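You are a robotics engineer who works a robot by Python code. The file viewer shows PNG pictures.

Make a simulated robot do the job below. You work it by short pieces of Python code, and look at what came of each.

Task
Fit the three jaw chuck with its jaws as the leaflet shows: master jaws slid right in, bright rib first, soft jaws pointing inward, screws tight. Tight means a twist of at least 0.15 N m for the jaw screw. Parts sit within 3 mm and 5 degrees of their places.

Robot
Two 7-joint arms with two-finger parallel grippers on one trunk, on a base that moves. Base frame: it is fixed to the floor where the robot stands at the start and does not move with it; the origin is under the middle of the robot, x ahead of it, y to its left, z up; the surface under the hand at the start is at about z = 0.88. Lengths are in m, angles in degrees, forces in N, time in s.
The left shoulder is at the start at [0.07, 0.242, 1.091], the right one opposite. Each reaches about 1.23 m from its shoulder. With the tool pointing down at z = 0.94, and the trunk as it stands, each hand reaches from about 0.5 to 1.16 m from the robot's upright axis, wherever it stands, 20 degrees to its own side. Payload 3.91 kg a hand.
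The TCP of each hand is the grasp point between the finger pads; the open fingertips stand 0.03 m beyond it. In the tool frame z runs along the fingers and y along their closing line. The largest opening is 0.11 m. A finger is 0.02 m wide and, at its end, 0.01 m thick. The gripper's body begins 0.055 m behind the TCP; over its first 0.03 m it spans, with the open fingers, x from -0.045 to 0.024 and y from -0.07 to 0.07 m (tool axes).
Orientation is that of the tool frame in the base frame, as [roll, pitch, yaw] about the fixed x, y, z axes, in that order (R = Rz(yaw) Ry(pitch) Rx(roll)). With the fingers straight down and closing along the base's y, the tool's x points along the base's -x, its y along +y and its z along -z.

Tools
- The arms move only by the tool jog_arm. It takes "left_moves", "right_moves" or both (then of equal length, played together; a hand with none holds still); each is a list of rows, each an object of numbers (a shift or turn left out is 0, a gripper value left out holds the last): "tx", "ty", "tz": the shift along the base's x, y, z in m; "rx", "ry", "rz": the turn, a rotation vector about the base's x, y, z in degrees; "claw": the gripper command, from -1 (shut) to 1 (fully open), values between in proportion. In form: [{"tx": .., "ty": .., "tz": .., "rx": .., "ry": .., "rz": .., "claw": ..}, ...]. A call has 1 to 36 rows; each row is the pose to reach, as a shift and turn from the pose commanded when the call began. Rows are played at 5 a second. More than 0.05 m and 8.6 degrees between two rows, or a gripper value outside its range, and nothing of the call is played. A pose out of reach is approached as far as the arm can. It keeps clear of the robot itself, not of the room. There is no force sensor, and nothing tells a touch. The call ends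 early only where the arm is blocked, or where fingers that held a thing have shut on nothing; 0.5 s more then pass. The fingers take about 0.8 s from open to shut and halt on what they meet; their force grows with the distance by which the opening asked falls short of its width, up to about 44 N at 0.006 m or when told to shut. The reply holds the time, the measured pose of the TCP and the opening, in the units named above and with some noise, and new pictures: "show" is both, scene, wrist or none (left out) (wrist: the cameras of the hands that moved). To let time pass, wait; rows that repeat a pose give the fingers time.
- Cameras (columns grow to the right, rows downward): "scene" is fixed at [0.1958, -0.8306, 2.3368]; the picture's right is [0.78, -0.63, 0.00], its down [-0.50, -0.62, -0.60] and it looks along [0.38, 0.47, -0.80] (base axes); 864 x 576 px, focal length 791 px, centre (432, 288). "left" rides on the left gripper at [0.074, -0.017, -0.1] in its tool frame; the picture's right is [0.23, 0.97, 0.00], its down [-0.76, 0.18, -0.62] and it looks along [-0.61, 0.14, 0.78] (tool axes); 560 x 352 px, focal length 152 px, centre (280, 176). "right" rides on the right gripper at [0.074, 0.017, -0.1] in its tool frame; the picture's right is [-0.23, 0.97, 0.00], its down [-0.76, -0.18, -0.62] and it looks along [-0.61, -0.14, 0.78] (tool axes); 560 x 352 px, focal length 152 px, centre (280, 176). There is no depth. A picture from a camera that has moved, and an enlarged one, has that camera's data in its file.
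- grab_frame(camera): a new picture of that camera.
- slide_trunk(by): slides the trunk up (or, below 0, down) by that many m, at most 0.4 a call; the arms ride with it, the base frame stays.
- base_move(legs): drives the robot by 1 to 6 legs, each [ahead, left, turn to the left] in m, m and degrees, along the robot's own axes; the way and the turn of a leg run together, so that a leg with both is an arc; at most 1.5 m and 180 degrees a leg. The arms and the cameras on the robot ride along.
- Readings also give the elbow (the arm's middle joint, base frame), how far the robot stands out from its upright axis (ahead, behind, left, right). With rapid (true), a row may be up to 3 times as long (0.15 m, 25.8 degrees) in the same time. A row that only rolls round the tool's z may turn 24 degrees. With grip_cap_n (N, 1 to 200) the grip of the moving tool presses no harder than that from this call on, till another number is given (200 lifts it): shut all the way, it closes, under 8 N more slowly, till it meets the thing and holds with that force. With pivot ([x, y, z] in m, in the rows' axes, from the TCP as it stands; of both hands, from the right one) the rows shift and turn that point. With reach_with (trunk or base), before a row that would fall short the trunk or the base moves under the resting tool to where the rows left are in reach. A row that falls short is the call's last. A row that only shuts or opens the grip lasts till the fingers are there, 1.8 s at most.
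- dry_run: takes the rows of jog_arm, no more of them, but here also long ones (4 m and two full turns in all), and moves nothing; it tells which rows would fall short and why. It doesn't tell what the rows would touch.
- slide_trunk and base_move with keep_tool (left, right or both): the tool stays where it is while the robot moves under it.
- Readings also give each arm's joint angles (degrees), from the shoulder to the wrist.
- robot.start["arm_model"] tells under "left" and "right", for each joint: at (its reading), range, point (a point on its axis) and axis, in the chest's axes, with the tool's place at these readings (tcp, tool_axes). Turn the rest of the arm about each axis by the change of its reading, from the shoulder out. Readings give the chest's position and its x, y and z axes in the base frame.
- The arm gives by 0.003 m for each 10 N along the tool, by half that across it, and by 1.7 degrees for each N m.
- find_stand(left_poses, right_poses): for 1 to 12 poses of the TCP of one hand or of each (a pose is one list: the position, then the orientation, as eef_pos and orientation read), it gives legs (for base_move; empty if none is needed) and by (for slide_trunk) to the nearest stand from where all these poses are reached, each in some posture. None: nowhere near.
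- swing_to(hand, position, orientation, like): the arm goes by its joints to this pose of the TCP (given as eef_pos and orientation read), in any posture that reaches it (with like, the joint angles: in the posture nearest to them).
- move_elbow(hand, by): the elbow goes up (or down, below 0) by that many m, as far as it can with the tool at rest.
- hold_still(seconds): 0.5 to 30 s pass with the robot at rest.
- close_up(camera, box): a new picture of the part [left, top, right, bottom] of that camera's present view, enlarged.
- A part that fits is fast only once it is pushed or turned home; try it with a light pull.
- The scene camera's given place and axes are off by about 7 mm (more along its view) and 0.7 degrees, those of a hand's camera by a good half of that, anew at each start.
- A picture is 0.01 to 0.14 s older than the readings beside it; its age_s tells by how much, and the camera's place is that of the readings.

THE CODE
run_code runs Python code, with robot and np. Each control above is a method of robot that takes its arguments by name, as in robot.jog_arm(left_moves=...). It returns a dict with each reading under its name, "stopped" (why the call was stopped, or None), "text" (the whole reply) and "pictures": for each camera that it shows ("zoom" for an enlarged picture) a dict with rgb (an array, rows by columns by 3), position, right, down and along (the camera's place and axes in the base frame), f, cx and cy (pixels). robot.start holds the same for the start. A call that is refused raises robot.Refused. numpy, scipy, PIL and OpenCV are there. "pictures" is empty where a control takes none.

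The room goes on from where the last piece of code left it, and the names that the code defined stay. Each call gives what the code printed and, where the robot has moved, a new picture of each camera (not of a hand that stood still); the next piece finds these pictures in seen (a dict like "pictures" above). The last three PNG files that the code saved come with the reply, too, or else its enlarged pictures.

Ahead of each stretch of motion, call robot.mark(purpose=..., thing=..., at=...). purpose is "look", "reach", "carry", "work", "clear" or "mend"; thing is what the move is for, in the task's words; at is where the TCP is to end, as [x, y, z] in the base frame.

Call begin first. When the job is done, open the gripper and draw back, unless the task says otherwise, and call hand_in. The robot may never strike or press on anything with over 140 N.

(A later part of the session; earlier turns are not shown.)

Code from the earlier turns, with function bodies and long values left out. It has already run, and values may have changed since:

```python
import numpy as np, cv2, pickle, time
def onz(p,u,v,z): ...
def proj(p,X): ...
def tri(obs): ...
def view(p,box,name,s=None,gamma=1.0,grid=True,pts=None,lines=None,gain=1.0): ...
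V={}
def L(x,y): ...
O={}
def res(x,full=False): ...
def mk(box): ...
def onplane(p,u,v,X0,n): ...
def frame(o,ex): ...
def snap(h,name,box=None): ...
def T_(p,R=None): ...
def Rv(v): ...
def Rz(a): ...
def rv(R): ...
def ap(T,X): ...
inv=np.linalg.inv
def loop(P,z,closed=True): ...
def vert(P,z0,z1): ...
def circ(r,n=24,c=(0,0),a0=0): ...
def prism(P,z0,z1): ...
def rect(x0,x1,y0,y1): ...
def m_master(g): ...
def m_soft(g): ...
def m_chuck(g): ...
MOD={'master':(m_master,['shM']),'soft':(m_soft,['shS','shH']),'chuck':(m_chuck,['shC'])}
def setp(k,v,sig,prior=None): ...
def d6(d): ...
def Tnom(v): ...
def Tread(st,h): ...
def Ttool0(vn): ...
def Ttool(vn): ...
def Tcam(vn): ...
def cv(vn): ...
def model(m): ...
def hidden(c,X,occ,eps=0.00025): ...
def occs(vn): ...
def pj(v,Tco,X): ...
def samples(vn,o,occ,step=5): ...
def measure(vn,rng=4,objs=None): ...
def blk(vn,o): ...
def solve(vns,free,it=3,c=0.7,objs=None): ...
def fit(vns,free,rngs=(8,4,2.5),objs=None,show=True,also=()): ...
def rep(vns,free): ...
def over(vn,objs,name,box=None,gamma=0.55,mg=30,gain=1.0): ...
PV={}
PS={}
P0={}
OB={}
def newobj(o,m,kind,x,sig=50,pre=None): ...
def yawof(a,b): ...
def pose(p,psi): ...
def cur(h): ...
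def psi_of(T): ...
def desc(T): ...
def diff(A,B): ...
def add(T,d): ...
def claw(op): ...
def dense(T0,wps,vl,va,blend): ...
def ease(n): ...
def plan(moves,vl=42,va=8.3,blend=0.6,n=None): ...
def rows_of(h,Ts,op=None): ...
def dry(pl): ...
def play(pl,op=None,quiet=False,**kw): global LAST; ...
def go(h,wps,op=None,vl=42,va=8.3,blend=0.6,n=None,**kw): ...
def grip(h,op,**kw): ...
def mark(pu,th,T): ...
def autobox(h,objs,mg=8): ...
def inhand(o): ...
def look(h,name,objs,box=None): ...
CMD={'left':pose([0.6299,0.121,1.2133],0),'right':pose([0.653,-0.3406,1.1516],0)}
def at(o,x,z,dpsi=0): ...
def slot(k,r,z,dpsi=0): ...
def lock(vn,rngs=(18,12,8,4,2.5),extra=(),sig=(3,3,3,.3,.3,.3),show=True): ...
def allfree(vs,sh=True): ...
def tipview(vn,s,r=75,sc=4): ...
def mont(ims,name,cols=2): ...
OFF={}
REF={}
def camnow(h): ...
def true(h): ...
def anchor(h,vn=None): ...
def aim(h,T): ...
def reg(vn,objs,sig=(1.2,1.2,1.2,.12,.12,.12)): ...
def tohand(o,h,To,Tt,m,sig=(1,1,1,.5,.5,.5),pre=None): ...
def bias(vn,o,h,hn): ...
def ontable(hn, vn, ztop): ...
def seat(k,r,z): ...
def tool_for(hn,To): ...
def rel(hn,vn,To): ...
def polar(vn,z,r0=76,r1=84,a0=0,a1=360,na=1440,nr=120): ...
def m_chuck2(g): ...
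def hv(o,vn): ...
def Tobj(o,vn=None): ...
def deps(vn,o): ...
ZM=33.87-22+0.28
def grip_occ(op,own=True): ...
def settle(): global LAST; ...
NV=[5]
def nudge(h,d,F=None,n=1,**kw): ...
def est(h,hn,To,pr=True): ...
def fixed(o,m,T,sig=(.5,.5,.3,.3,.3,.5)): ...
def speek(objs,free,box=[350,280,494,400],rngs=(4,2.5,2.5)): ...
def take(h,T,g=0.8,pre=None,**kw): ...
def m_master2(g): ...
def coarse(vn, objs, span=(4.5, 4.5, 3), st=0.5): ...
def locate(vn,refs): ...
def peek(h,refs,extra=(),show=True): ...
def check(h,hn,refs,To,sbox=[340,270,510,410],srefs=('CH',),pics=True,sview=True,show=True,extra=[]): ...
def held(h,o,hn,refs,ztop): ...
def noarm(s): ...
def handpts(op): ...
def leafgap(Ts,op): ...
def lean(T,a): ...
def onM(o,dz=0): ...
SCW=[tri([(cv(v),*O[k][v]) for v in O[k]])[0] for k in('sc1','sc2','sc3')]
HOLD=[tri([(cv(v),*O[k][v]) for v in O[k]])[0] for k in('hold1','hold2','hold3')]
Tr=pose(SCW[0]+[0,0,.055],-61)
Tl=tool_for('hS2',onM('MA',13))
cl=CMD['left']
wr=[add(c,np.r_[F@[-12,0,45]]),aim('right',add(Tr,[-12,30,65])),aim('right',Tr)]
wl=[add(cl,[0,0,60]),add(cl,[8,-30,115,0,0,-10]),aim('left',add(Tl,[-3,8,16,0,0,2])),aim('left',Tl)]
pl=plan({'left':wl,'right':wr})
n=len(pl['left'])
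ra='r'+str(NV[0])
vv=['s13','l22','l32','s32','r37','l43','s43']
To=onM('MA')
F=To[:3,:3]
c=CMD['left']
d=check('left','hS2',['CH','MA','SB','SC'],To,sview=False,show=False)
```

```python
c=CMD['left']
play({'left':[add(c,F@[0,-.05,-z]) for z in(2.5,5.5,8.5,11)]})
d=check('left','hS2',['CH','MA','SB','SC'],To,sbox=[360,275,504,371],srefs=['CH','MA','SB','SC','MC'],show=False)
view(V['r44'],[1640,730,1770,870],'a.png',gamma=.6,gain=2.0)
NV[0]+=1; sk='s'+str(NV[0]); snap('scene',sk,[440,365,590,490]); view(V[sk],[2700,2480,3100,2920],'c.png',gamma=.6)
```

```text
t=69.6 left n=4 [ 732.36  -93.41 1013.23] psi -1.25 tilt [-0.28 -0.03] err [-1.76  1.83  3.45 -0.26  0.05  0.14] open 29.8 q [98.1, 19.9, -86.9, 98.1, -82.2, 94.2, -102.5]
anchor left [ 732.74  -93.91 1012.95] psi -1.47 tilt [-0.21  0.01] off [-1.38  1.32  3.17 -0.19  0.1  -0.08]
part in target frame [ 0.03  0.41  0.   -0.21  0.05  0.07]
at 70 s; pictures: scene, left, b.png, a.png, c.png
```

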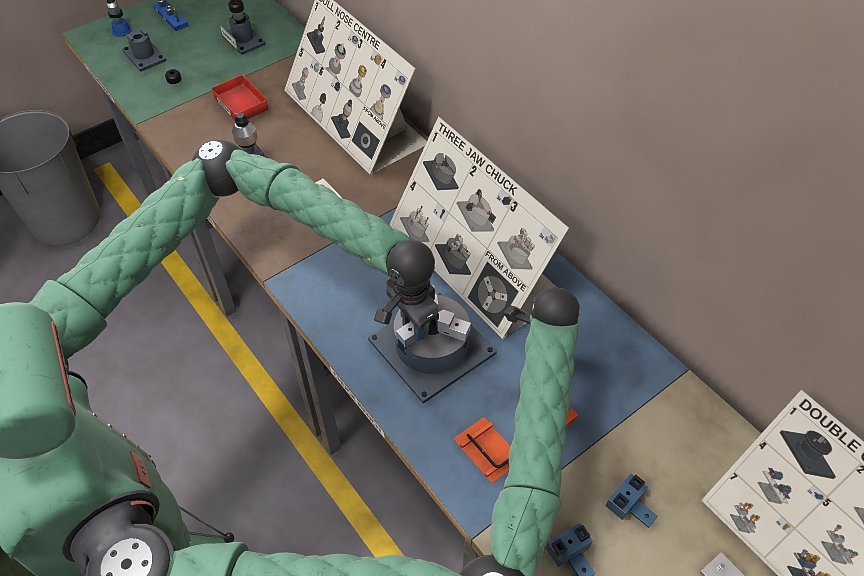

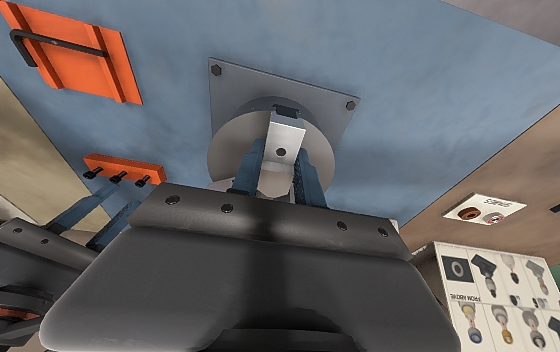

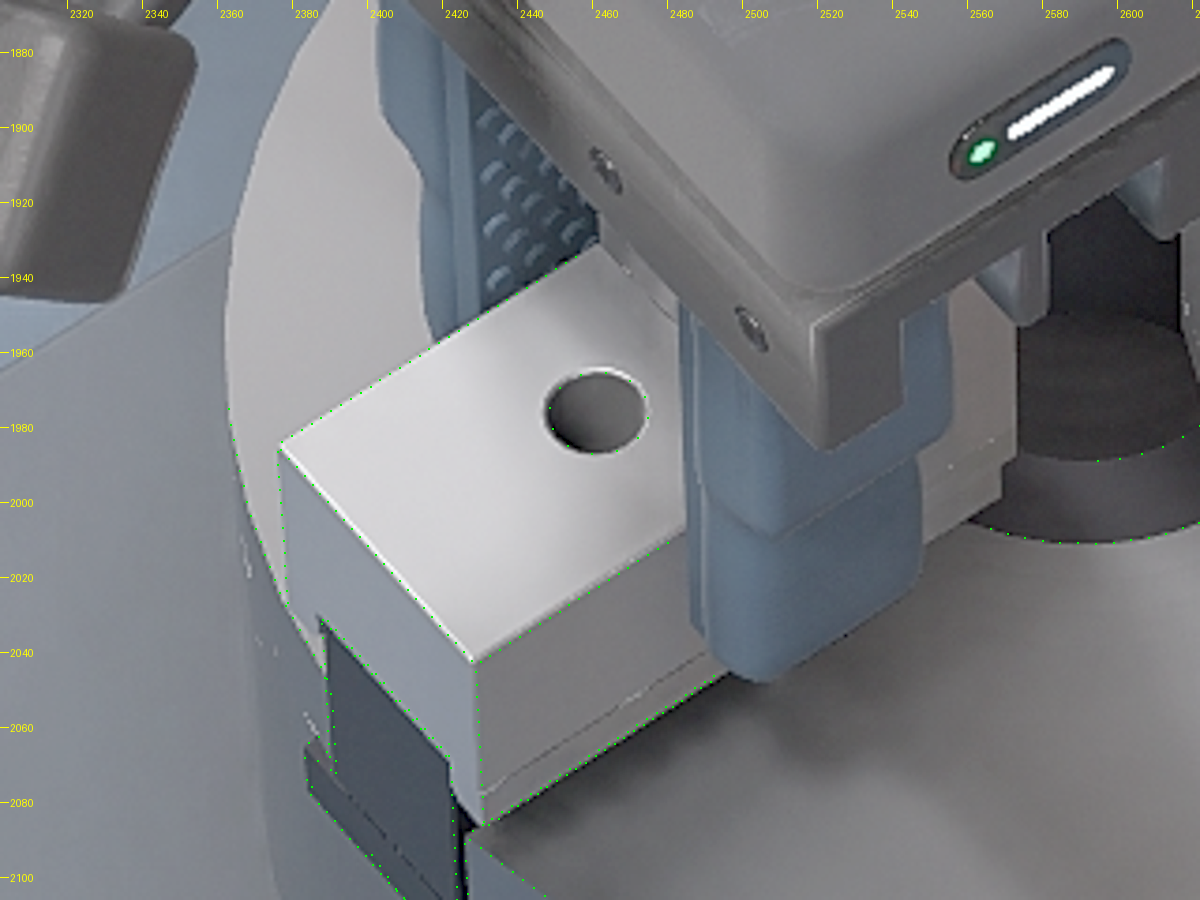

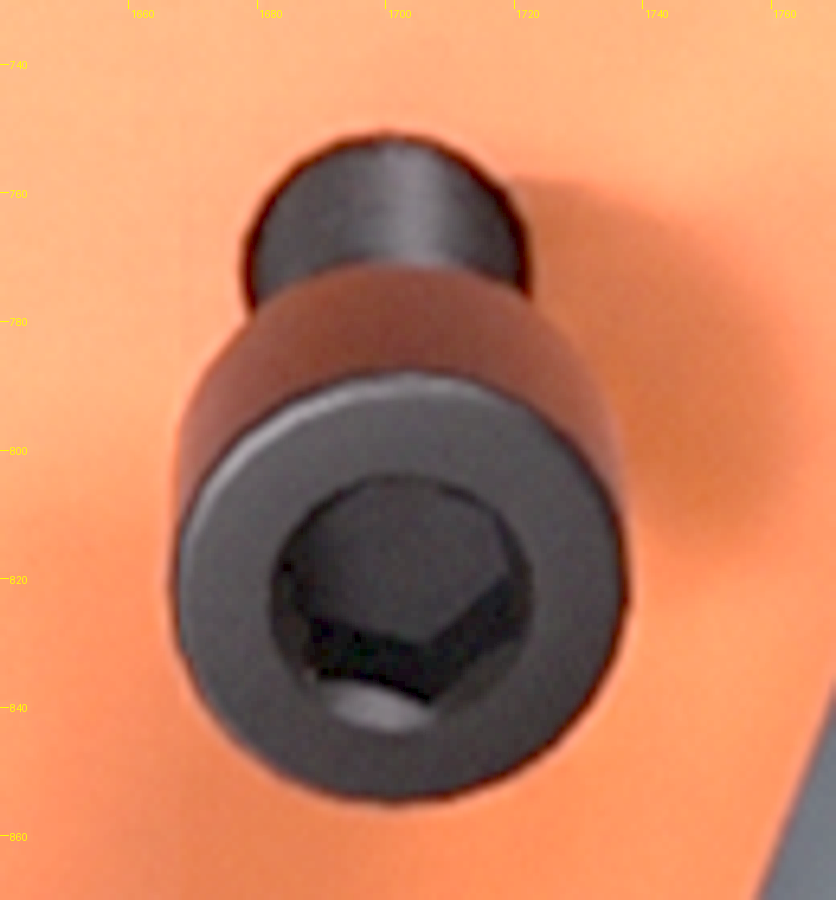

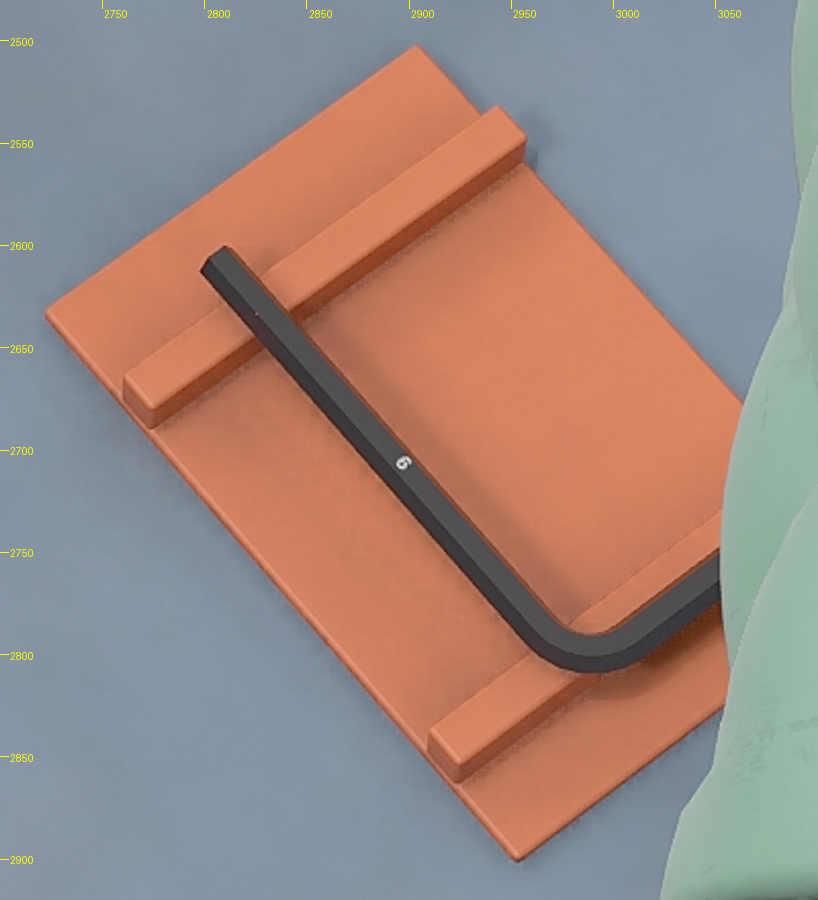

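```python
lib6=r'''
NS=72
def m_screw(g):
    R,hh,rc,af,dep,rs,Ls,Rt=g('shW'); rv_=af/np.sqrt(3)
    E=vert(circ(R,NS),-hh,-.4)+vert(circ(rs,NS),-hh-Ls+.8,-hh)
    E+=loop(circ(Rt,16),-.15)+loop(circ(R*1.01,16),-hh)+loop(circ(rc,12),0)+loop(circ(rv_,6),-dep)+loop(circ(rs*1.01,10),-hh-Ls+.7)
    ci,co=circ(rv_,6),circ(R*.985,6); cm=circ(R*.985,18)
    Oc=[prism(circ(rs*.98,16),-hh-Ls,-hh),prism(circ(R*.985,18),-hh,-dep)]
    for i in range(6): Oc.append(prism([ci[i],ci[(i+1)%6]]+[cm[(3*i+k)%18] for k in range(4)],-dep-1,-.3))
    return E,Oc
def m_hold(g):
    a,b,h=g('shO'); P=rect(-a,a,-b,b)
    return loop(P,0)+vert(P,-h,0)+loop(P,-h),[prism(P,-h,0)]
def keyline(L,rb,Ls):
    C=[(0,0)];N=[(1,0)]
    for a in np.radians(np.linspace(0,90,7)): C.append((rb-rb*np.cos(a),L-rb+rb*np.sin(a))); N.append((np.cos(a),-np.sin(a)))
    C.append((Ls,L)); N.append((0,-1)); return C,N
def m_key(g):
    af,L,rb,Ls=g('shK'); C,N=keyline(L,rb,Ls); H=circ(af/np.sqrt(3),6)
    Rg=np.array([[(c[0]+a*n[0],b,c[1]+a*n[1]) for a,b in H] for c,n in zip(C,N)]); E=[]
    for i in range(len(C)-1):
        for k in range(6):
            if i==0:
                for t0,t1 in((0,.15),(.15,.4),(.4,1)): E.append((Rg[0,k]+(Rg[1,k]-Rg[0,k])*t0,Rg[0,k]+(Rg[1,k]-Rg[0,k])*t1))
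            else: E.append((Rg[i,k],Rg[i+1,k]))
    for i in(0,-1): E+=[(Rg[i,k],Rg[i,k-1]) for k in range(6)]
    return E,[np.r_[Rg[i],Rg[i+1]] for i in range(len(C)-1)]
def m_rest(g):
    a,b,y1,y2,w,h=g('shR'); P=rect(-a,a,-b,b); E=loop(P,0); Oc=[prism(P,-3,0)]
    for y in(y1,y2):
        Q=rect(-a,a,y-w,y+w); E+=loop(Q,h); Oc.append(prism(Q,0,h))
    return E,Oc
MOD.update(screw=(m_screw,['shW']),hold=(m_hold,['shO']),key=(m_key,['shK']),rest=(m_rest,['shR']))
_samples=globals().get('_samples',samples)
def samples(vn,o,occ,step=5):
    if OB[o][0]=='screw' and step==5: step=3
    s=_samples(vn,o,occ,step)
    if s is None or OB[o][0]!='screw': return s
    c=ap(inv(Tobj(o,vn)),Tcam(vn)[:3,3]); az=np.arctan2(c[1],c[0]); keep=[]
    for j,R in enumerate(PV['shW'][[0,5]]/1000):
        t=np.arccos(min(1,R/np.hypot(c[0],c[1]))); keep+=[j*NS+int(round((az+q*t)/2/np.pi*NS))%NS for q in(1,-1)]
    ok=(s[0]>=2*NS)|np.isin(s[0],keep); return tuple(a[ok] for a in s)
'''
open('lib6.py','w').write(lib6); exec(lib6)
setp('shW',[6.5,8,3.75,6.2,4.4,3.9,30,6.5],[.2,.3,.2,.2,.7,.2,.01,.2]); setp('shO',[18,60,18],.5); setp('shK',[6,92,10,33],[.1,2,2,2]); setp('shR',[40,61,36,-36,4,9],2)
S=cv('s0'); m=mk([2700,2480,3100,2920])
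Q=[onz(S,*m(*q),.8823) for q in((45,313),(417,44),(517,859))]; print(Q,np.linalg.norm(Q[1]-Q[0]),np.linalg.norm(Q[2]-Q[0]),yawof(Q[0],Q[1]))
for q in((124,374),(152,408),(428,732),(457,768)): print(onz(S,*m(*q),.8913))
for q in((213,256),(545,634),(720,560)): print(onz(S,*m(*q),.8945))
print(tri([(cv('r0'),*mk([1500,600,1860,890])(539,398)),(cv('l0'),*L(157,121)),(S,*m(403,462))]))
```

```text
[array([ 0.676 , -0.2944,  0.8823]), array([ 0.7555, -0.2954,  0.8823]), array([ 0.6739, -0.4134,  0.8823])] 0.0794968529549148 0.11894932402445853 -0.7277354206048827
[ 0.6761 -0.314   0.8913]
[ 0.6758 -0.3214  0.8913]
[ 0.674  -0.3912  0.8913]
[ 0.6736 -0.3986  0.8913]
[ 0.6997 -0.3082  0.8945]
[ 0.6982 -0.3913  0.8945]
[ 0.7283 -0.3993  0.8945]
(array([ 0.6988, -0.3561,  0.8979]), [array([ 0.1, -0.2]), array([-0.1,  0.3]), array([0. , 0.2])])
at 70 s; pictures: none, as the robot has not moved
```

```python
setp('shR',[40,59.5,36.5,-41,4,9],2)
newobj('RE','rest','flat',[714.7,-354.4,882.5,-.9]); newobj('HO','hold','flat',[884.7,-357.5,897.4,-1.0])
KPRE=T_([0,0,0],np.array([[1.,0,0],[0,0,-1],[0,1,0]]))
newobj('K0','key','free',[699.6,-308.3,894.8,0,0,-1.0],[5,5,5,.2,.2,3],pre=KPRE)
for i in range(3): newobj('W%d'%i,'screw','free',np.r_[SCW[i]*1000,0,0,-1],[2,2,1,.7,.7,30])
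look('left','l47',['CH','RE','HO'],[0,0,400,230]); locate('l47',['CH'])
reg('r44',['HO','RE']); reg(sk,['RE','K0'])
W=['W0','W1','W2']
for v,o in dict(s0=['HO']+W,l1=['HO','RE','K0']+W,r1=['HO','RE','K0']+W,r24=['RE','K0'],l47=['K0']+W).items(): V[v]['objs']=list(dict.fromkeys(V[v]['objs']+o))
vv=['s0','l1','r1','r24','l47',sk]
fit(vv,['RE','HO','K0','shR','shO','shK'],(8,5,3,2.5),objs=['RE','HO','K0'],show=False)
locate('r44',['HO','RE']); V['r44']['objs']+=['K0']+W
fit(vv+['r44'],['RE','HO','K0','shR','shO','shK','v_r44','shW']+W,(4,3,2.5,2.5))
over('r44',['W0','W1'],'a.png',gain=2.);over('r24',['K0','RE'],'b.png');over('l47',['K0','RE','HO']+W,'c.png')
```

```text
RE [ 714.79 -354.35  881.89   -1.06] +- [0.02 0.03 0.03 0.02]
HO [ 884.72 -357.42  897.3    -1.02] +- [0.04 0.03 0.05 0.04]
K0 [ 699.7  -308.83  894.48    0.01    0.03   -1.05] +- [0.02 0.04 0.04 0.04 0.09 0.02]
shR [ 39.87  59.93  35.99 -40.95   3.9    8.93] +- [0.02 0.03 0.04 0.05 0.01 0.04]
shO [17.97 59.96 17.5 ] +- [0.03 0.03 0.07]
shK [ 6.   91.42  9.66 32.54] +- [0.01 0.06 0.11 0.06]
v_r44 [ 1.98 -1.42 -0.48  0.02 -0.09  0.05] +- [0.07 0.07 0.1  0.03 0.03 0.02]
shW [ 6.46  7.9   3.46  6.18  4.57  3.99 30.    6.51] +- [0.04 0.1  0.06 0.19 0.32 0.04 0.01 0.03]
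W0 [ 885.47 -317.46  921.08   -0.07    0.34   -2.15] +- [0.07 0.06 0.11 0.35 0.39 4.1 ]
W1 [ 884.71 -357.43  921.11   -0.1     0.08    0.25] +- [0.08 0.07 0.1  0.37 0.32 7.03]
W2 [ 884.   -397.3   921.25   -0.31   -0.12   -9.24] +- [0.07 0.07 0.07 0.32 0.31 4.48]
s0 {'CH': (286, 0.07), 'M1': (175, 0.17), 'M2': (176, 0.15), 'S1': (164, 0.24), 'S2': (175, 0.21), 'S3': (109, 0.14), 'HO': (136, 0.1), 'W0': (41, 0.37), 'W1': (40, 0.31), 'W2': (42, 0.37)}
l1 {'CH': (298, 0.07), 'M1': (38, 0.18), 'M2': (44, 0.14), 'M3': (85, 0.14), 'S1': (130, 0.2), 'S2': (153, 0.21), 'HO': (110, 0.18), 'RE': (183, 0.2), 'K0': (164, 0.39), 'W0': (43, 0.19), 'W1': (46, 0.2), 'W2': (44, 0.35)}
r1 {'CH': (434, 0.15), 'M1': (219, 0.35), 'M2': (202, 0.18), 'M3': (139, 0.24), 'S1': (265, 0.3), 'S2': (291, 0.27), 'HO': (91, 0.35), 'RE': (189, 0.29), 'K0': (120, 0.26), 'W0': (34, 0.28), 'W1': (32, 0.37), 'W2': (35, 0.25)}
r24 {'M3': (271, 0.3), 'CH': (98, 0.07), 'S3': (122, 0.2), 'RE': (152, 0.27), 'K0': (152, 0.2)}
l47 {'CH': (348, 0.1), 'RE': (185, 0.23), 'HO': (106, 0.1), 'K0': (393, 0.13), 'W2': (75, 0.29)}
s47 {'RE': (98, 0.28), 'K0': (60, 0.24)}
r44 {'HO': (84, 0.11), 'RE': (166, 0.23), 'K0': (350, 0.15), 'W0': (64, 0.29), 'W1': (51, 0.22), 'W2': (20, 0.32)}
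at 70 s; pictures: a.png, b.png, c.png
```

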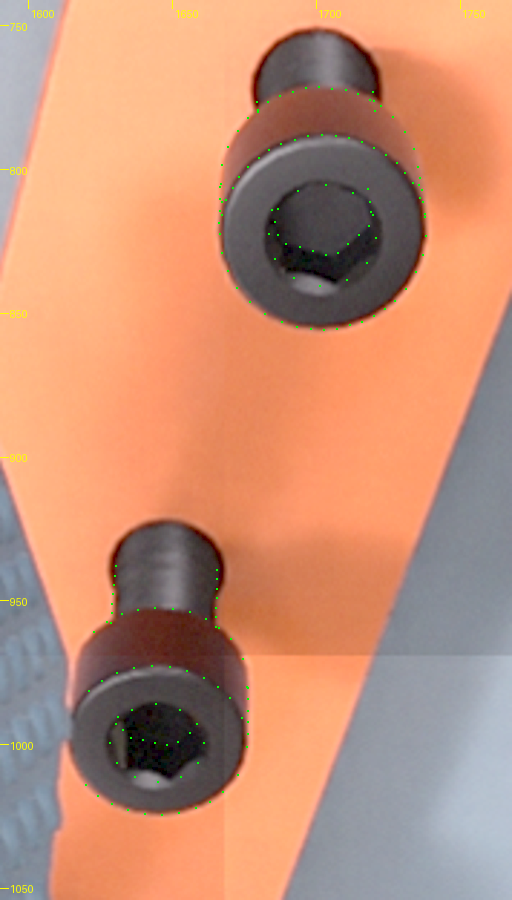

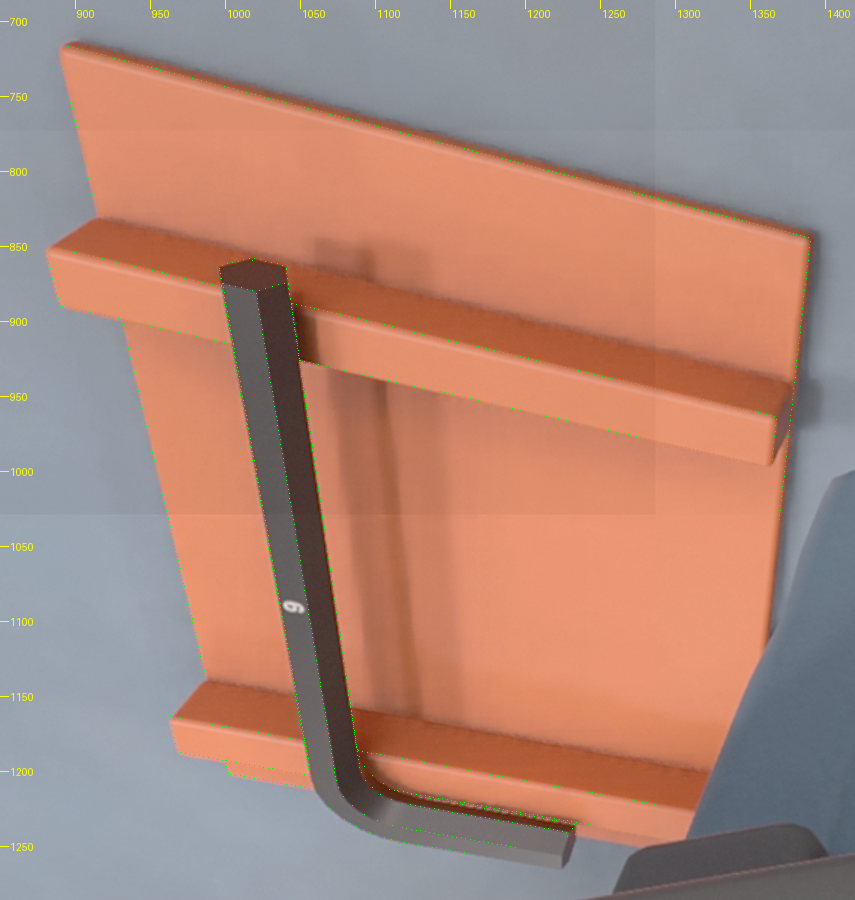

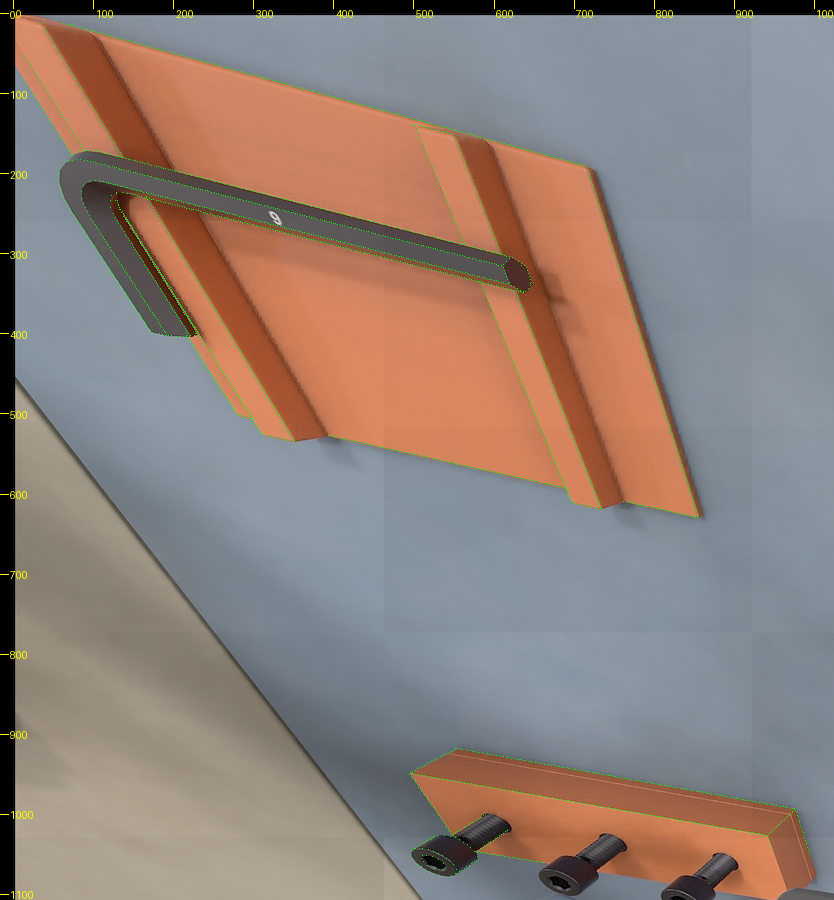

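```python
PV['shW'][2]=3.78
for w in W: PV[w][3:]=[0,0,-1.05]
fixed('SA','soft',Tobj('hS2','l46')); anchor('right','r44')
c=add(CMD['left'],[0,0,2]); PARK=pose([.69,.16,1.10],0); mark('clear','soft jaw',PARK)
play({'left':[c,c]},{'left':[None,.05]},quiet=True)
def wgrip(w,psi,off): return pose(Tobj(w)[:3,3]+Rz(psi)@[off/1000,0,.0225],psi)
Tr=wgrip('W0',-61,2); mark('reach','jaw screw',Tr)
OFF['right']=np.array([-2.2,-.6,1.2,0.1,.1,-.1])
pl=plan({'left':[add(c,[0,0,48]),PARK],'right':[aim('right',add(Tr,[0,0,12])),aim('right',Tr)]}); play(pl)
a=peek('right',['HO','RE','K0','W0','W1']); print(diff(true('right'),Tr)); over(a,['HO','W0','W1'],'a.png')
OFF['left']=np.array([-1,1.5,1,0,0,0.])
a=peek('left',['CH','MA','SA','SB','SC'],extra=['SA']); s=speek(['CH','MA','MB','MC','SA','SB','SC'],None); fit([a,s],['SA','SB','SC','v_'+a],(3,2.5))
for k in 'ABC': rel('S'+k,None,onM('M'+k))
over(s,['SA','SB','SC'],'b.png')
```

```text
anchor right [ 884.2  -320.    977.12] psi -61.14 tilt [0.16 0.22] off [-2.76 -2.04  1.86  0.16  0.22 -0.14]
t=73.4 left n=10 [ 689.06  162.07 1097.82] psi -0.26 tilt [0.05 0.14] err [-0.94  2.07 -2.18  0.05  0.14 -0.26] open 49.6 q [102.2, 45.4, -81.9, 111.8, -75.9, 102.0, -111.7]
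t=73.4 right n=10 [ 887.15 -316.82  944.06] psi -61.23 tilt [-0.11  0.07] err [-1.49  1.78  1.68 -0.01  0.17 -0.33] open 29.6 q [90.6, 46.2, -85.2, 86.2, -90.5, 94.9, -78.9]
v_r48 [ 0.9  -1.38 -0.32  0.   -0.18  0.1 ] +- [0.04 0.04 0.07 0.02 0.02 0.01]
r48 {'HO': (74, 0.13), 'RE': (200, 0.43), 'K0': (410, 0.14), 'W0': (91, 0.41), 'W1': (46, 0.2)}
anchor right [ 887.9  -318.02  943.3 ] psi -61.13 tilt [-0.11 -0.11] off [-0.74  0.58  0.92 -0.01 -0.01 -0.23]
[ 1.4637  1.1841 -0.2822 -0.1088 -0.1088 -0.1318]
v_l49 [ 0.42 -1.51  0.44 -0.01  0.06 -0.17] +- [0.11 0.06 0.1  0.01 0.02 0.02]
SA [724.43 -94.03 997.03   0.02   0.09  -1.1 ] +- [0.06 0.13 0.11 0.07 0.07 0.09]
l49 {'CH': (400, 0.16), 'MA': (76, 0.34), 'SA': (321, 0.15), 'SB': (242, 0.2), 'SC': (198, 0.16)}
anchor left [ 689.75  160.33 1098.67] psi -0.44 tilt [0.04 0.2 ] off [-0.25  0.33 -1.33  0.04  0.2  -0.44]
SA [724.43 -94.01 997.01  -0.03   0.09  -1.1 ] +- [0.03 0.03 0.04 0.07 0.06 0.07]
SB [ 808.08  -49.39  997.03   -0.01    0.09 -120.87] +- [0.04 0.04 0.05 0.09 0.07 0.08]
SC [ 805.77 -144.38  997.08    0.02    0.18  118.95] +- [0.04 0.04 0.04 0.08 0.05 0.05]
v_l49 [ 0.45 -1.46  0.29 -0.03  0.05 -0.18] +- [0.13 0.07 0.12 0.02 0.02 0.02]
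l49 {'CH': (401, 0.12), 'MA': (76, 0.37), 'SA': (322, 0.16), 'SB': (243, 0.18), 'SC': (197, 0.17)}
s50 {'CH': (255, 0.08), 'MA': (31, 0.17), 'MC': (25, 0.21), 'SA': (183, 0.17), 'SB': (152, 0.16), 'SC': (195, 0.22)}
part in target frame [-0.24  0.32  0.07 -0.03  0.09 -0.11]
part in target frame [ 0.45  0.09  0.01 -0.01  0.09  0.28]
part in target frame [-0.25  0.32  0.02  0.02  0.18  0.12]
at 73 s; pictures: scene, right, left, a.png, b.png
```

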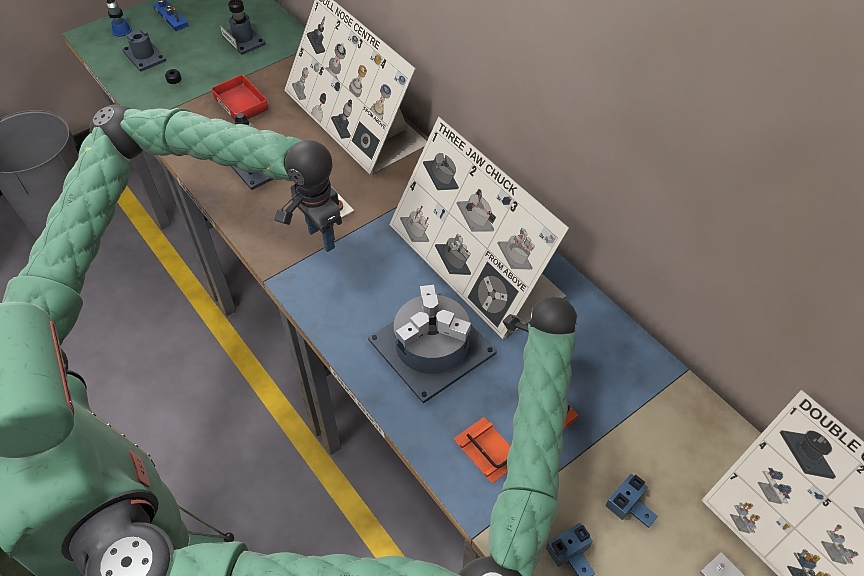

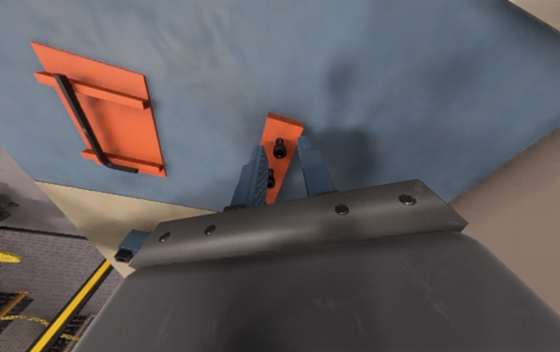

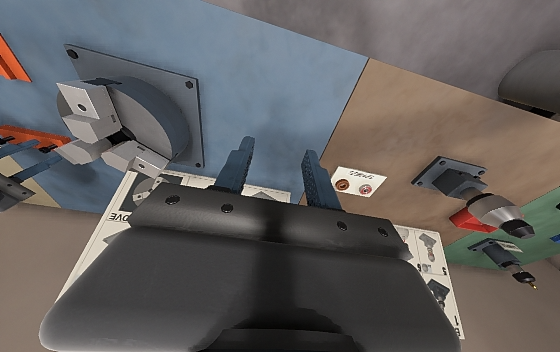

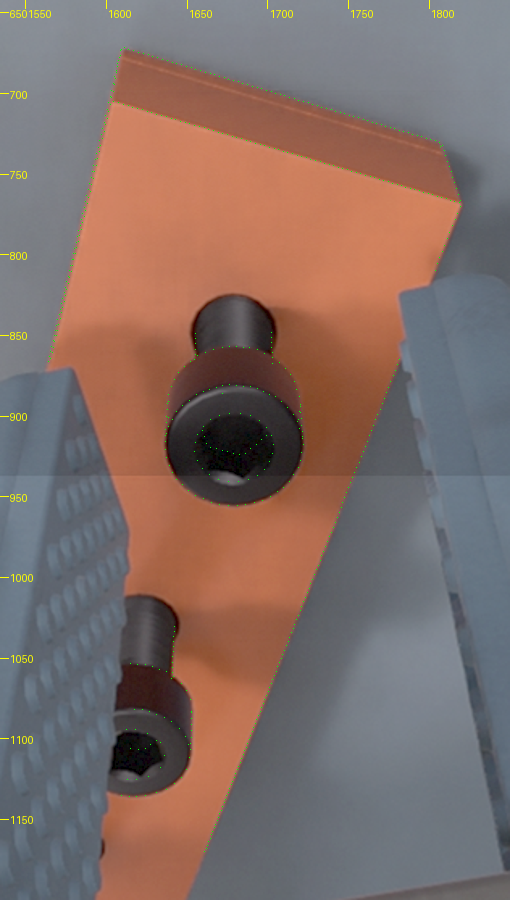

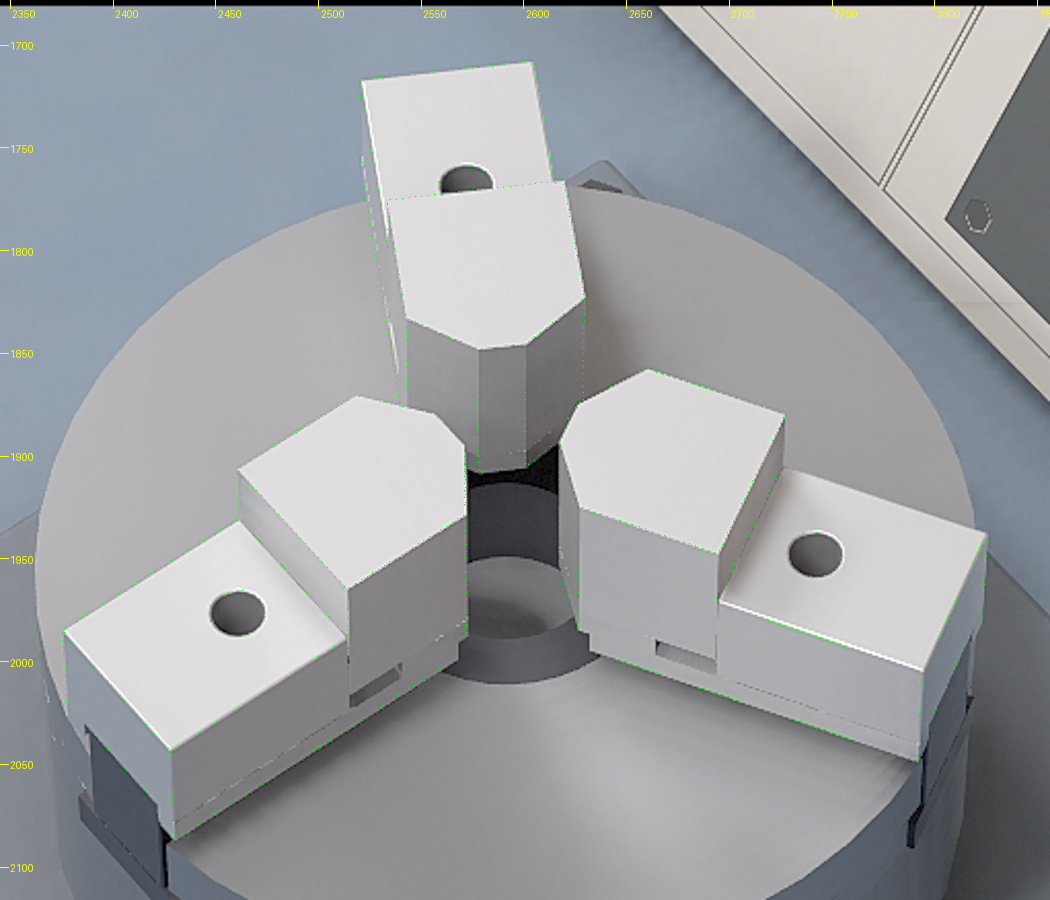

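```python
take('right',Tr,pre=.02)
def heldw(h,w,hn,refs):
    NV[0]+=1; a=h[0]+str(NV[0]); tohand(hn,h,Tobj(w),add(CMD[h],OFF[h]),'screw')
    look(h,a,[hn]+refs); locate(a,refs); tohand(hn,h,Tobj(w),Ttool(a),'screw',sig=(1,.3,.15,.3,1,2)); print('expected',np.round(PV[hn],2)); PV[hn][1]=0;P0[hn][1]=0
    fit([a],['v_'+a,hn],(6,4,2.5,2.5)); anchor(h,a); over(a,[hn,'HO'],'a.png'); return a
a=heldw('right','W0','hW0',['HO','RE','K0'])
```

```text
t=74.6 right n=2 [ 885.1  -318.69  946.03] psi -61.21 tilt [-0.13  0.03] err [-2.37  0.87  3.42 -0.03  0.13 -0.31] open 11.3 q [90.6, 46.4, -85.1, 86.5, -90.4, 95.1, -78.8]
expected [ -1.35   0.75 -23.72   0.1    0.11  60.07]
v_r51 [ 0.22  0.52 -1.15  0.03 -0.14  0.09] +- [0.05 0.04 0.09 0.02 0.03 0.01]
hW0 [ -1.92   0.01 -23.71   0.27  -0.26  59.9 ] +- [0.09 0.07 0.14 0.27 0.31 1.76]
r51 {'hW0': (67, 0.51), 'HO': (68, 0.11), 'RE': (200, 0.29), 'K0': (414, 0.14)}
anchor right [ 885.41 -318.95  944.82] psi -61.12 tilt [-0.11 -0.11] off [-2.05  0.6   2.21 -0.01 -0.02 -0.22]
at 75 s; pictures: scene, right, a.png
```

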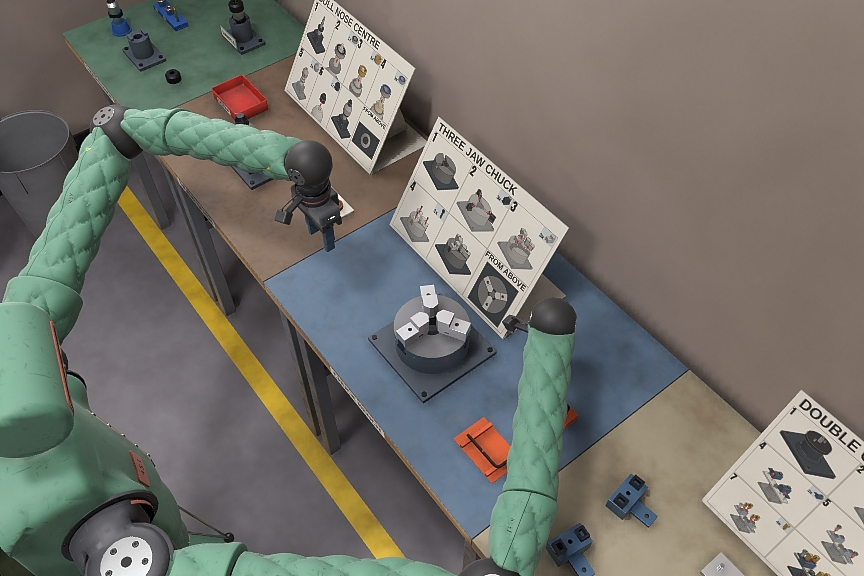

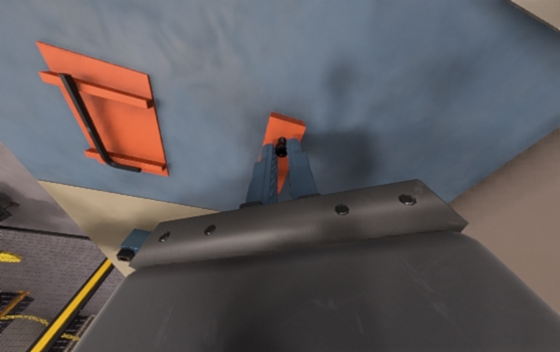

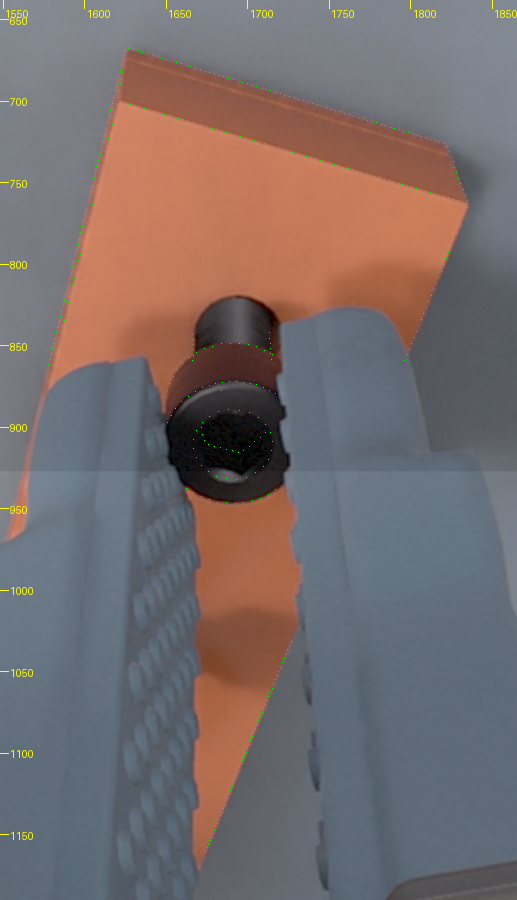

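```python
def hole(k,z): # frame of the screw head's top, z mm above the soft jaw's step
    T=Tobj('S'+k); M=Tobj('M'+k); p=T[:3,3].copy(); p[:2]=.6*p[:2]+.4*M[:2,3]; return T_(p+[0,0,z/1000],Rz(PV['S'+k][5]))
def wtool(hn,k,z,psi):
    T=pose([0,0,0],psi); T[:3,3]=hole(k,z)[:3,3]-(T@inhand(hn))[:3,3]; return T
def wrel(hn,vn,k):
    T=inv(hole(k,0))@Tobj(hn,vn); tip=ap(T,[0,0,-(PV['shW'][1]+PV['shW'][6])/1000])*1000
    print('head',np.round(T[:3,3]*1000,2),'tip',np.round(tip,2)); return T[:3,3]*1000,tip
c=CMD['right']; OFF['right']=np.array([-1.3,1,1.2,0,0,-.1]); T=wtool('hW0','C',38+9,-61); mark('carry','jaw screw',T)
pl=plan({'right':[add(c,[0,0,60]),aim('right',add(T,[25,-55,12])),aim('right',add(T,[0,0,10])),aim('right',T)]},blend=.5); pl['right']=[add(c,[0,0,5])]+pl['right']; print(np.round([T_[:3,3]*1000 for T_ in pl['right']]))
play(pl)
P0['hW0']=PV['hW0'].copy(); PS['hW0']=np.array([.3,.2,.15,1,1,2])
def wcheck(hn,k,refs,left=True,fr=[]):
    NV[0]+=1; n=str(NV[0]); a='r'+n; look('right',a,[hn]+refs); locate(a,refs); vv=[a]; fr=['v_'+a,hn]+fr
    if left:
        l='l'+n; look('left',l,['CH','SA','SB','SC',hn]); V[l]['link']={'right':a}; V[l]['objs'].remove(hn); locate(l,['CH','SA','SB','SC']); V[l]['objs'].append(hn); vv.append(l); fr.append('v_'+l)
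    fit(vv,fr,(6,4,2.5,2.5)); anchor('right',a)
    ims=[]
    for v in vv:
        u=proj(cv(v),ap(Tobj(hn,a),[0,0,-.022])); r=125 if v==a else 90; ims.append(over(v,[hn,'S'+k],None,box=np.r_[u-r,u+r]).resize((700,700)))
    mont(ims,'a.png'); return wrel(hn,a,k)
hd,tip=wcheck('hW0','C',['CH','SA','SB','SC'])
```

```text
[[ 887. -320.  948.]
 [ 887. -320.  958.]
 [ 887. -319.  988.]
 [ 879. -301. 1014.]
 [ 865. -271. 1034.]
 [ 852. -242. 1053.]
 [ 838. -212. 1071.]
 [ 823. -179. 1078.]
 [ 811. -154. 1075.]
 [ 808. -147. 1067.]]
t=77.6 right n=10 [ 804.64 -147.98 1068.63] psi -61.15 tilt [-0.19 -0.03] err [-3.42 -1.05  2.04 -0.19 -0.03 -0.25] open 11.3 q [97.9, 38.2, -81.8, 96.3, -82.8, 102.1, -59.7]
v_r52 [ 1.15 -0.97 -1.18  0.07 -0.06  0.02] +- [0.02 0.02 0.03 0.01 0.01 0.01]
hW0 [ -2.08   0.03 -23.38  -0.06  -0.52  60.61] +- [0.06 0.05 0.06 0.15 0.12 1.74]
v_l52 [ 0.08 -1.76  0.61  0.05  0.06 -0.14] +- [0.09 0.05 0.08 0.01 0.02 0.02]
r52 {'hW0': (90, 0.43), 'CH': (464, 0.16), 'SA': (218, 0.35), 'SB': (186, 0.35), 'SC': (190, 0.33)}
l52 {'CH': (413, 0.12), 'SA': (322, 0.14), 'SB': (245, 0.21), 'SC': (189, 0.15), 'hW0': (111, 0.34)}
anchor right [ 806.02 -149.42 1068.07] psi -61.13 tilt [-0.12 -0.09] off [-2.04 -2.5   1.49 -0.12 -0.09 -0.23]
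head [-2.6   2.31 47.61] tip [-2.91  2.02  9.71]
at 78 s; pictures: scene, right, a.png
```

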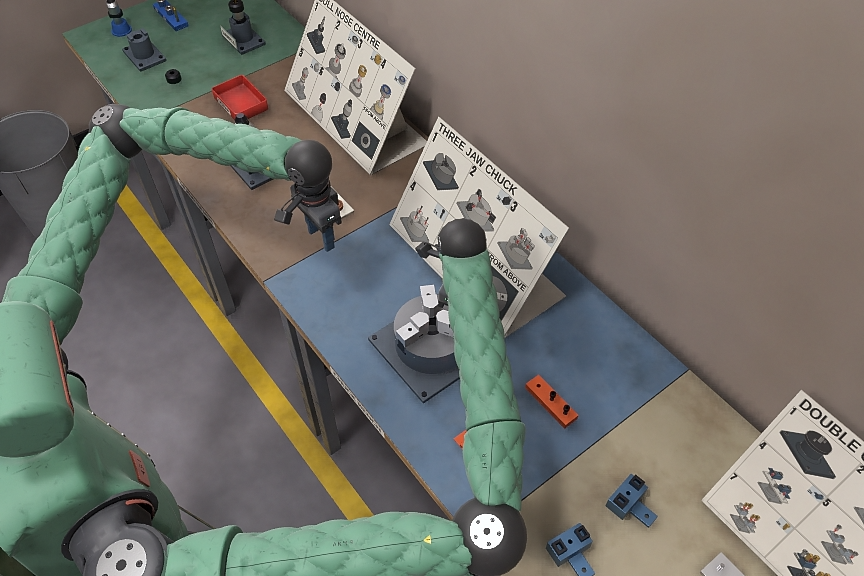

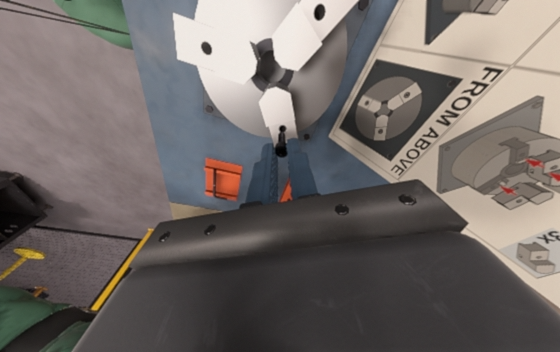

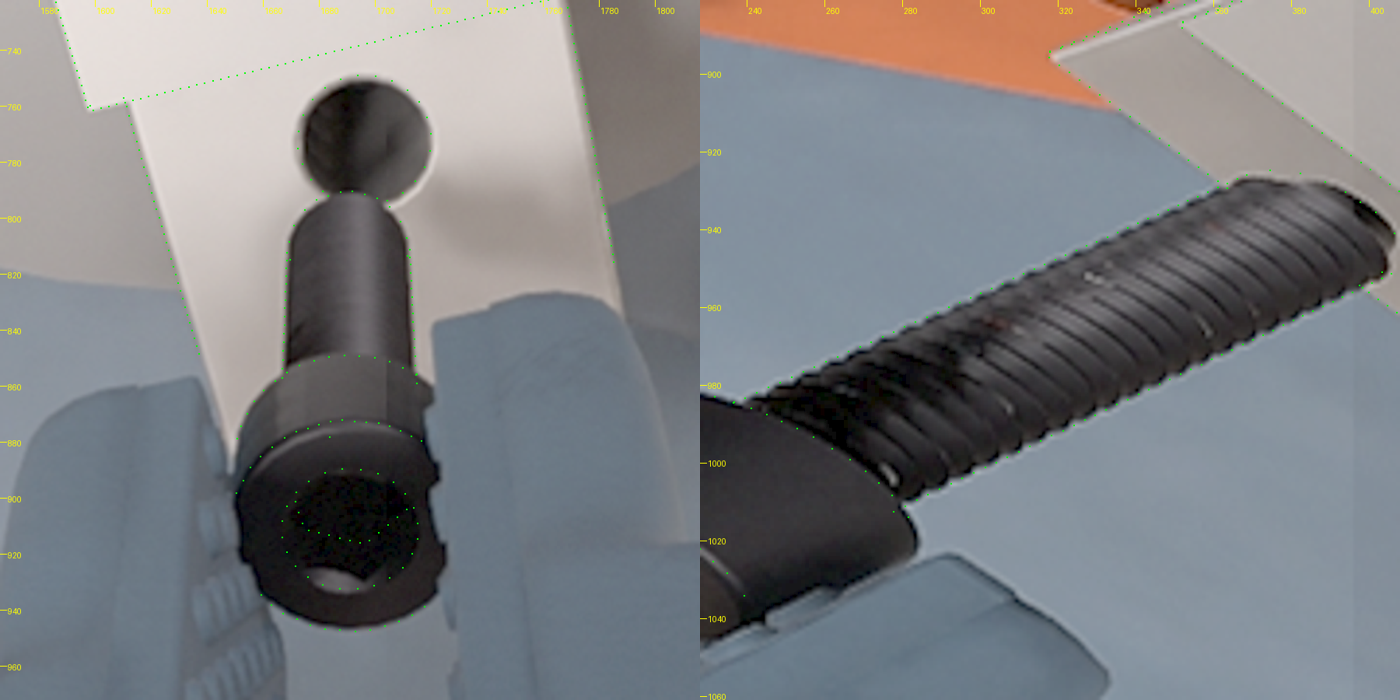

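```python
F=hole('C',0)[:3,:3]; c=CMD['right']
play({'right':[add(c,F@[-.6*tip[0],-.6*tip[1],-3]),add(c,F@[-.7*tip[0],-.7*tip[1],-(tip[2]-2.5)])]})
hd,tip=wcheck('hW0','C',['CH','SA','SB','SC'],left=False)
```

```text
t=78.3 right n=2 [ 805.9  -144.77 1061.78] psi -61.20 tilt [-0.23  0.08] err [-2.41 -0.31  2.41 -0.23  0.08 -0.3 ] open 11.3 q [97.5, 38.0, -82.0, 96.4, -83.2, 101.7, -59.4]
v_r53 [ 1.17 -1.06 -0.57  0.08 -0.14  0.07] +- [0.02 0.02 0.03 0.01 0.01 0.01]
hW0 [ -2.    -0.08 -23.7   -0.1   -0.66  59.89] +- [0.08 0.06 0.14 0.2  0.14 1.73]
r53 {'hW0': (87, 0.32), 'CH': (487, 0.13), 'SA': (210, 0.54), 'SB': (191, 0.35), 'SC': (159, 0.19)}
anchor right [ 806.57 -145.9  1060.89] psi -61.14 tilt [-0.15 -0.06] off [-1.74 -1.44  1.52 -0.15 -0.06 -0.24]
head [ 0.12  0.25 40.1 ] tip [-0.26 -0.08  2.21]
at 78 s; pictures: scene, right, a.png
```

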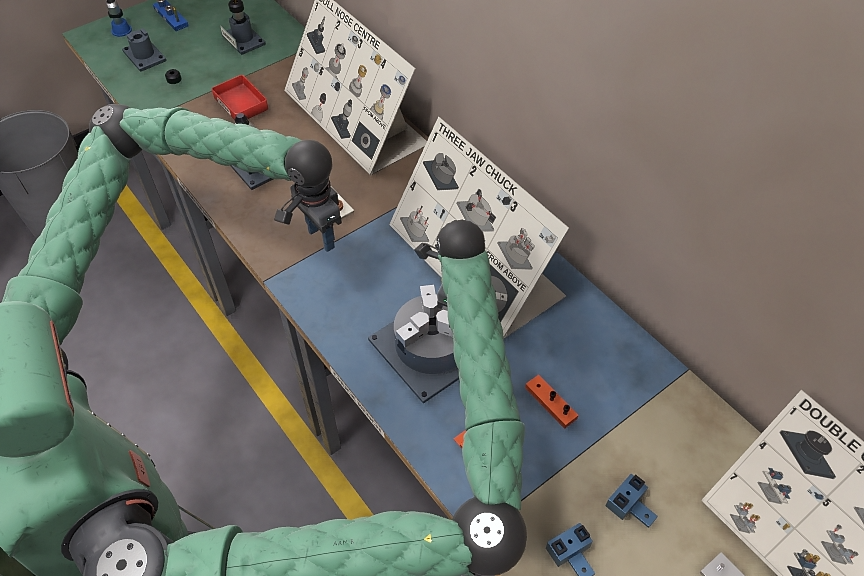

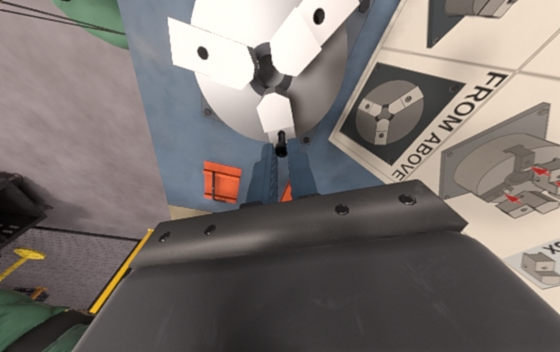

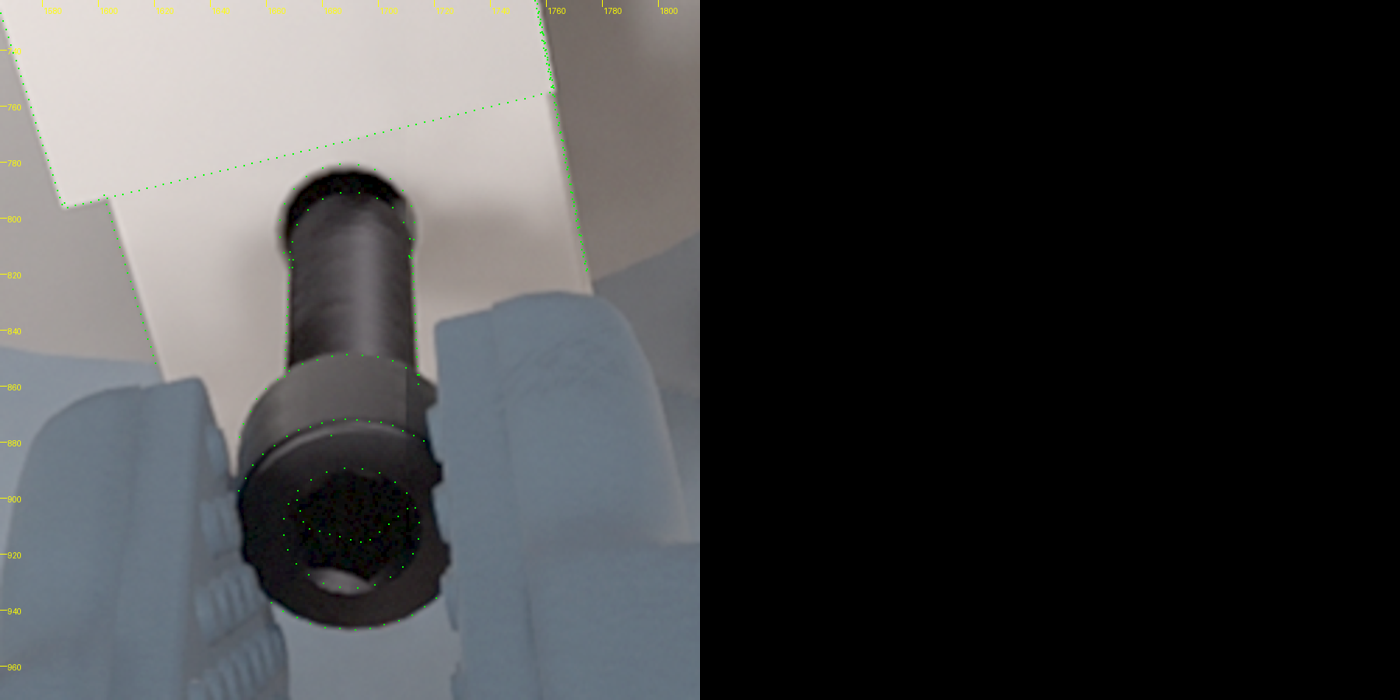

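```python
c=CMD['right']
play({'right':[add(c,F@[0,0,-z]) for z in(2.5,6,12,18,23,26.5)]})
hd,tip=wcheck('hW0','C',['CH','SA','SB','SC'])
```

```text
t=79.9 right n=6 [ 807.16 -144.97 1034.92] psi -61.18 tilt [-0.23  0.15] err [-1.15 -0.51  2.05 -0.23  0.15 -0.29] open 11.3 q [95.8, 38.1, -82.6, 96.8, -84.5, 100.3, -59.5]
v_r54 [ 0.65  0.21 -0.28  0.06 -0.1   0.05] +- [0.02 0.01 0.02 0.01 0.01 0.01]
hW0 [ -2.11  -0.01 -23.41   0.4   -0.31  59.78] +- [0.06 0.06 0.08 0.47 0.58 1.76]
v_l54 [-0.21 -2.15 -0.19  0.05  0.02 -0.15] +- [0.11 0.05 0.08 0.01 0.02 0.02]
r54 {'hW0': (60, 0.6), 'CH': (501, 0.16), 'SA': (287, 0.37), 'SB': (186, 0.42), 'SC': (89, 2.06)}
l54 {'CH': (414, 0.12), 'SA': (322, 0.15), 'SB': (241, 0.17), 'SC': (88, 1.17), 'hW0': (37, 0.57)}
anchor right [ 807.57 -145.33 1034.86] psi -61.14 tilt [-0.17  0.05] off [-0.74 -0.87  1.99 -0.17  0.05 -0.24]
head [ 0.27 -0.92 14.36] tip [  0.31  -1.15 -23.54]
at 80 s; pictures: scene, right, a.png
```

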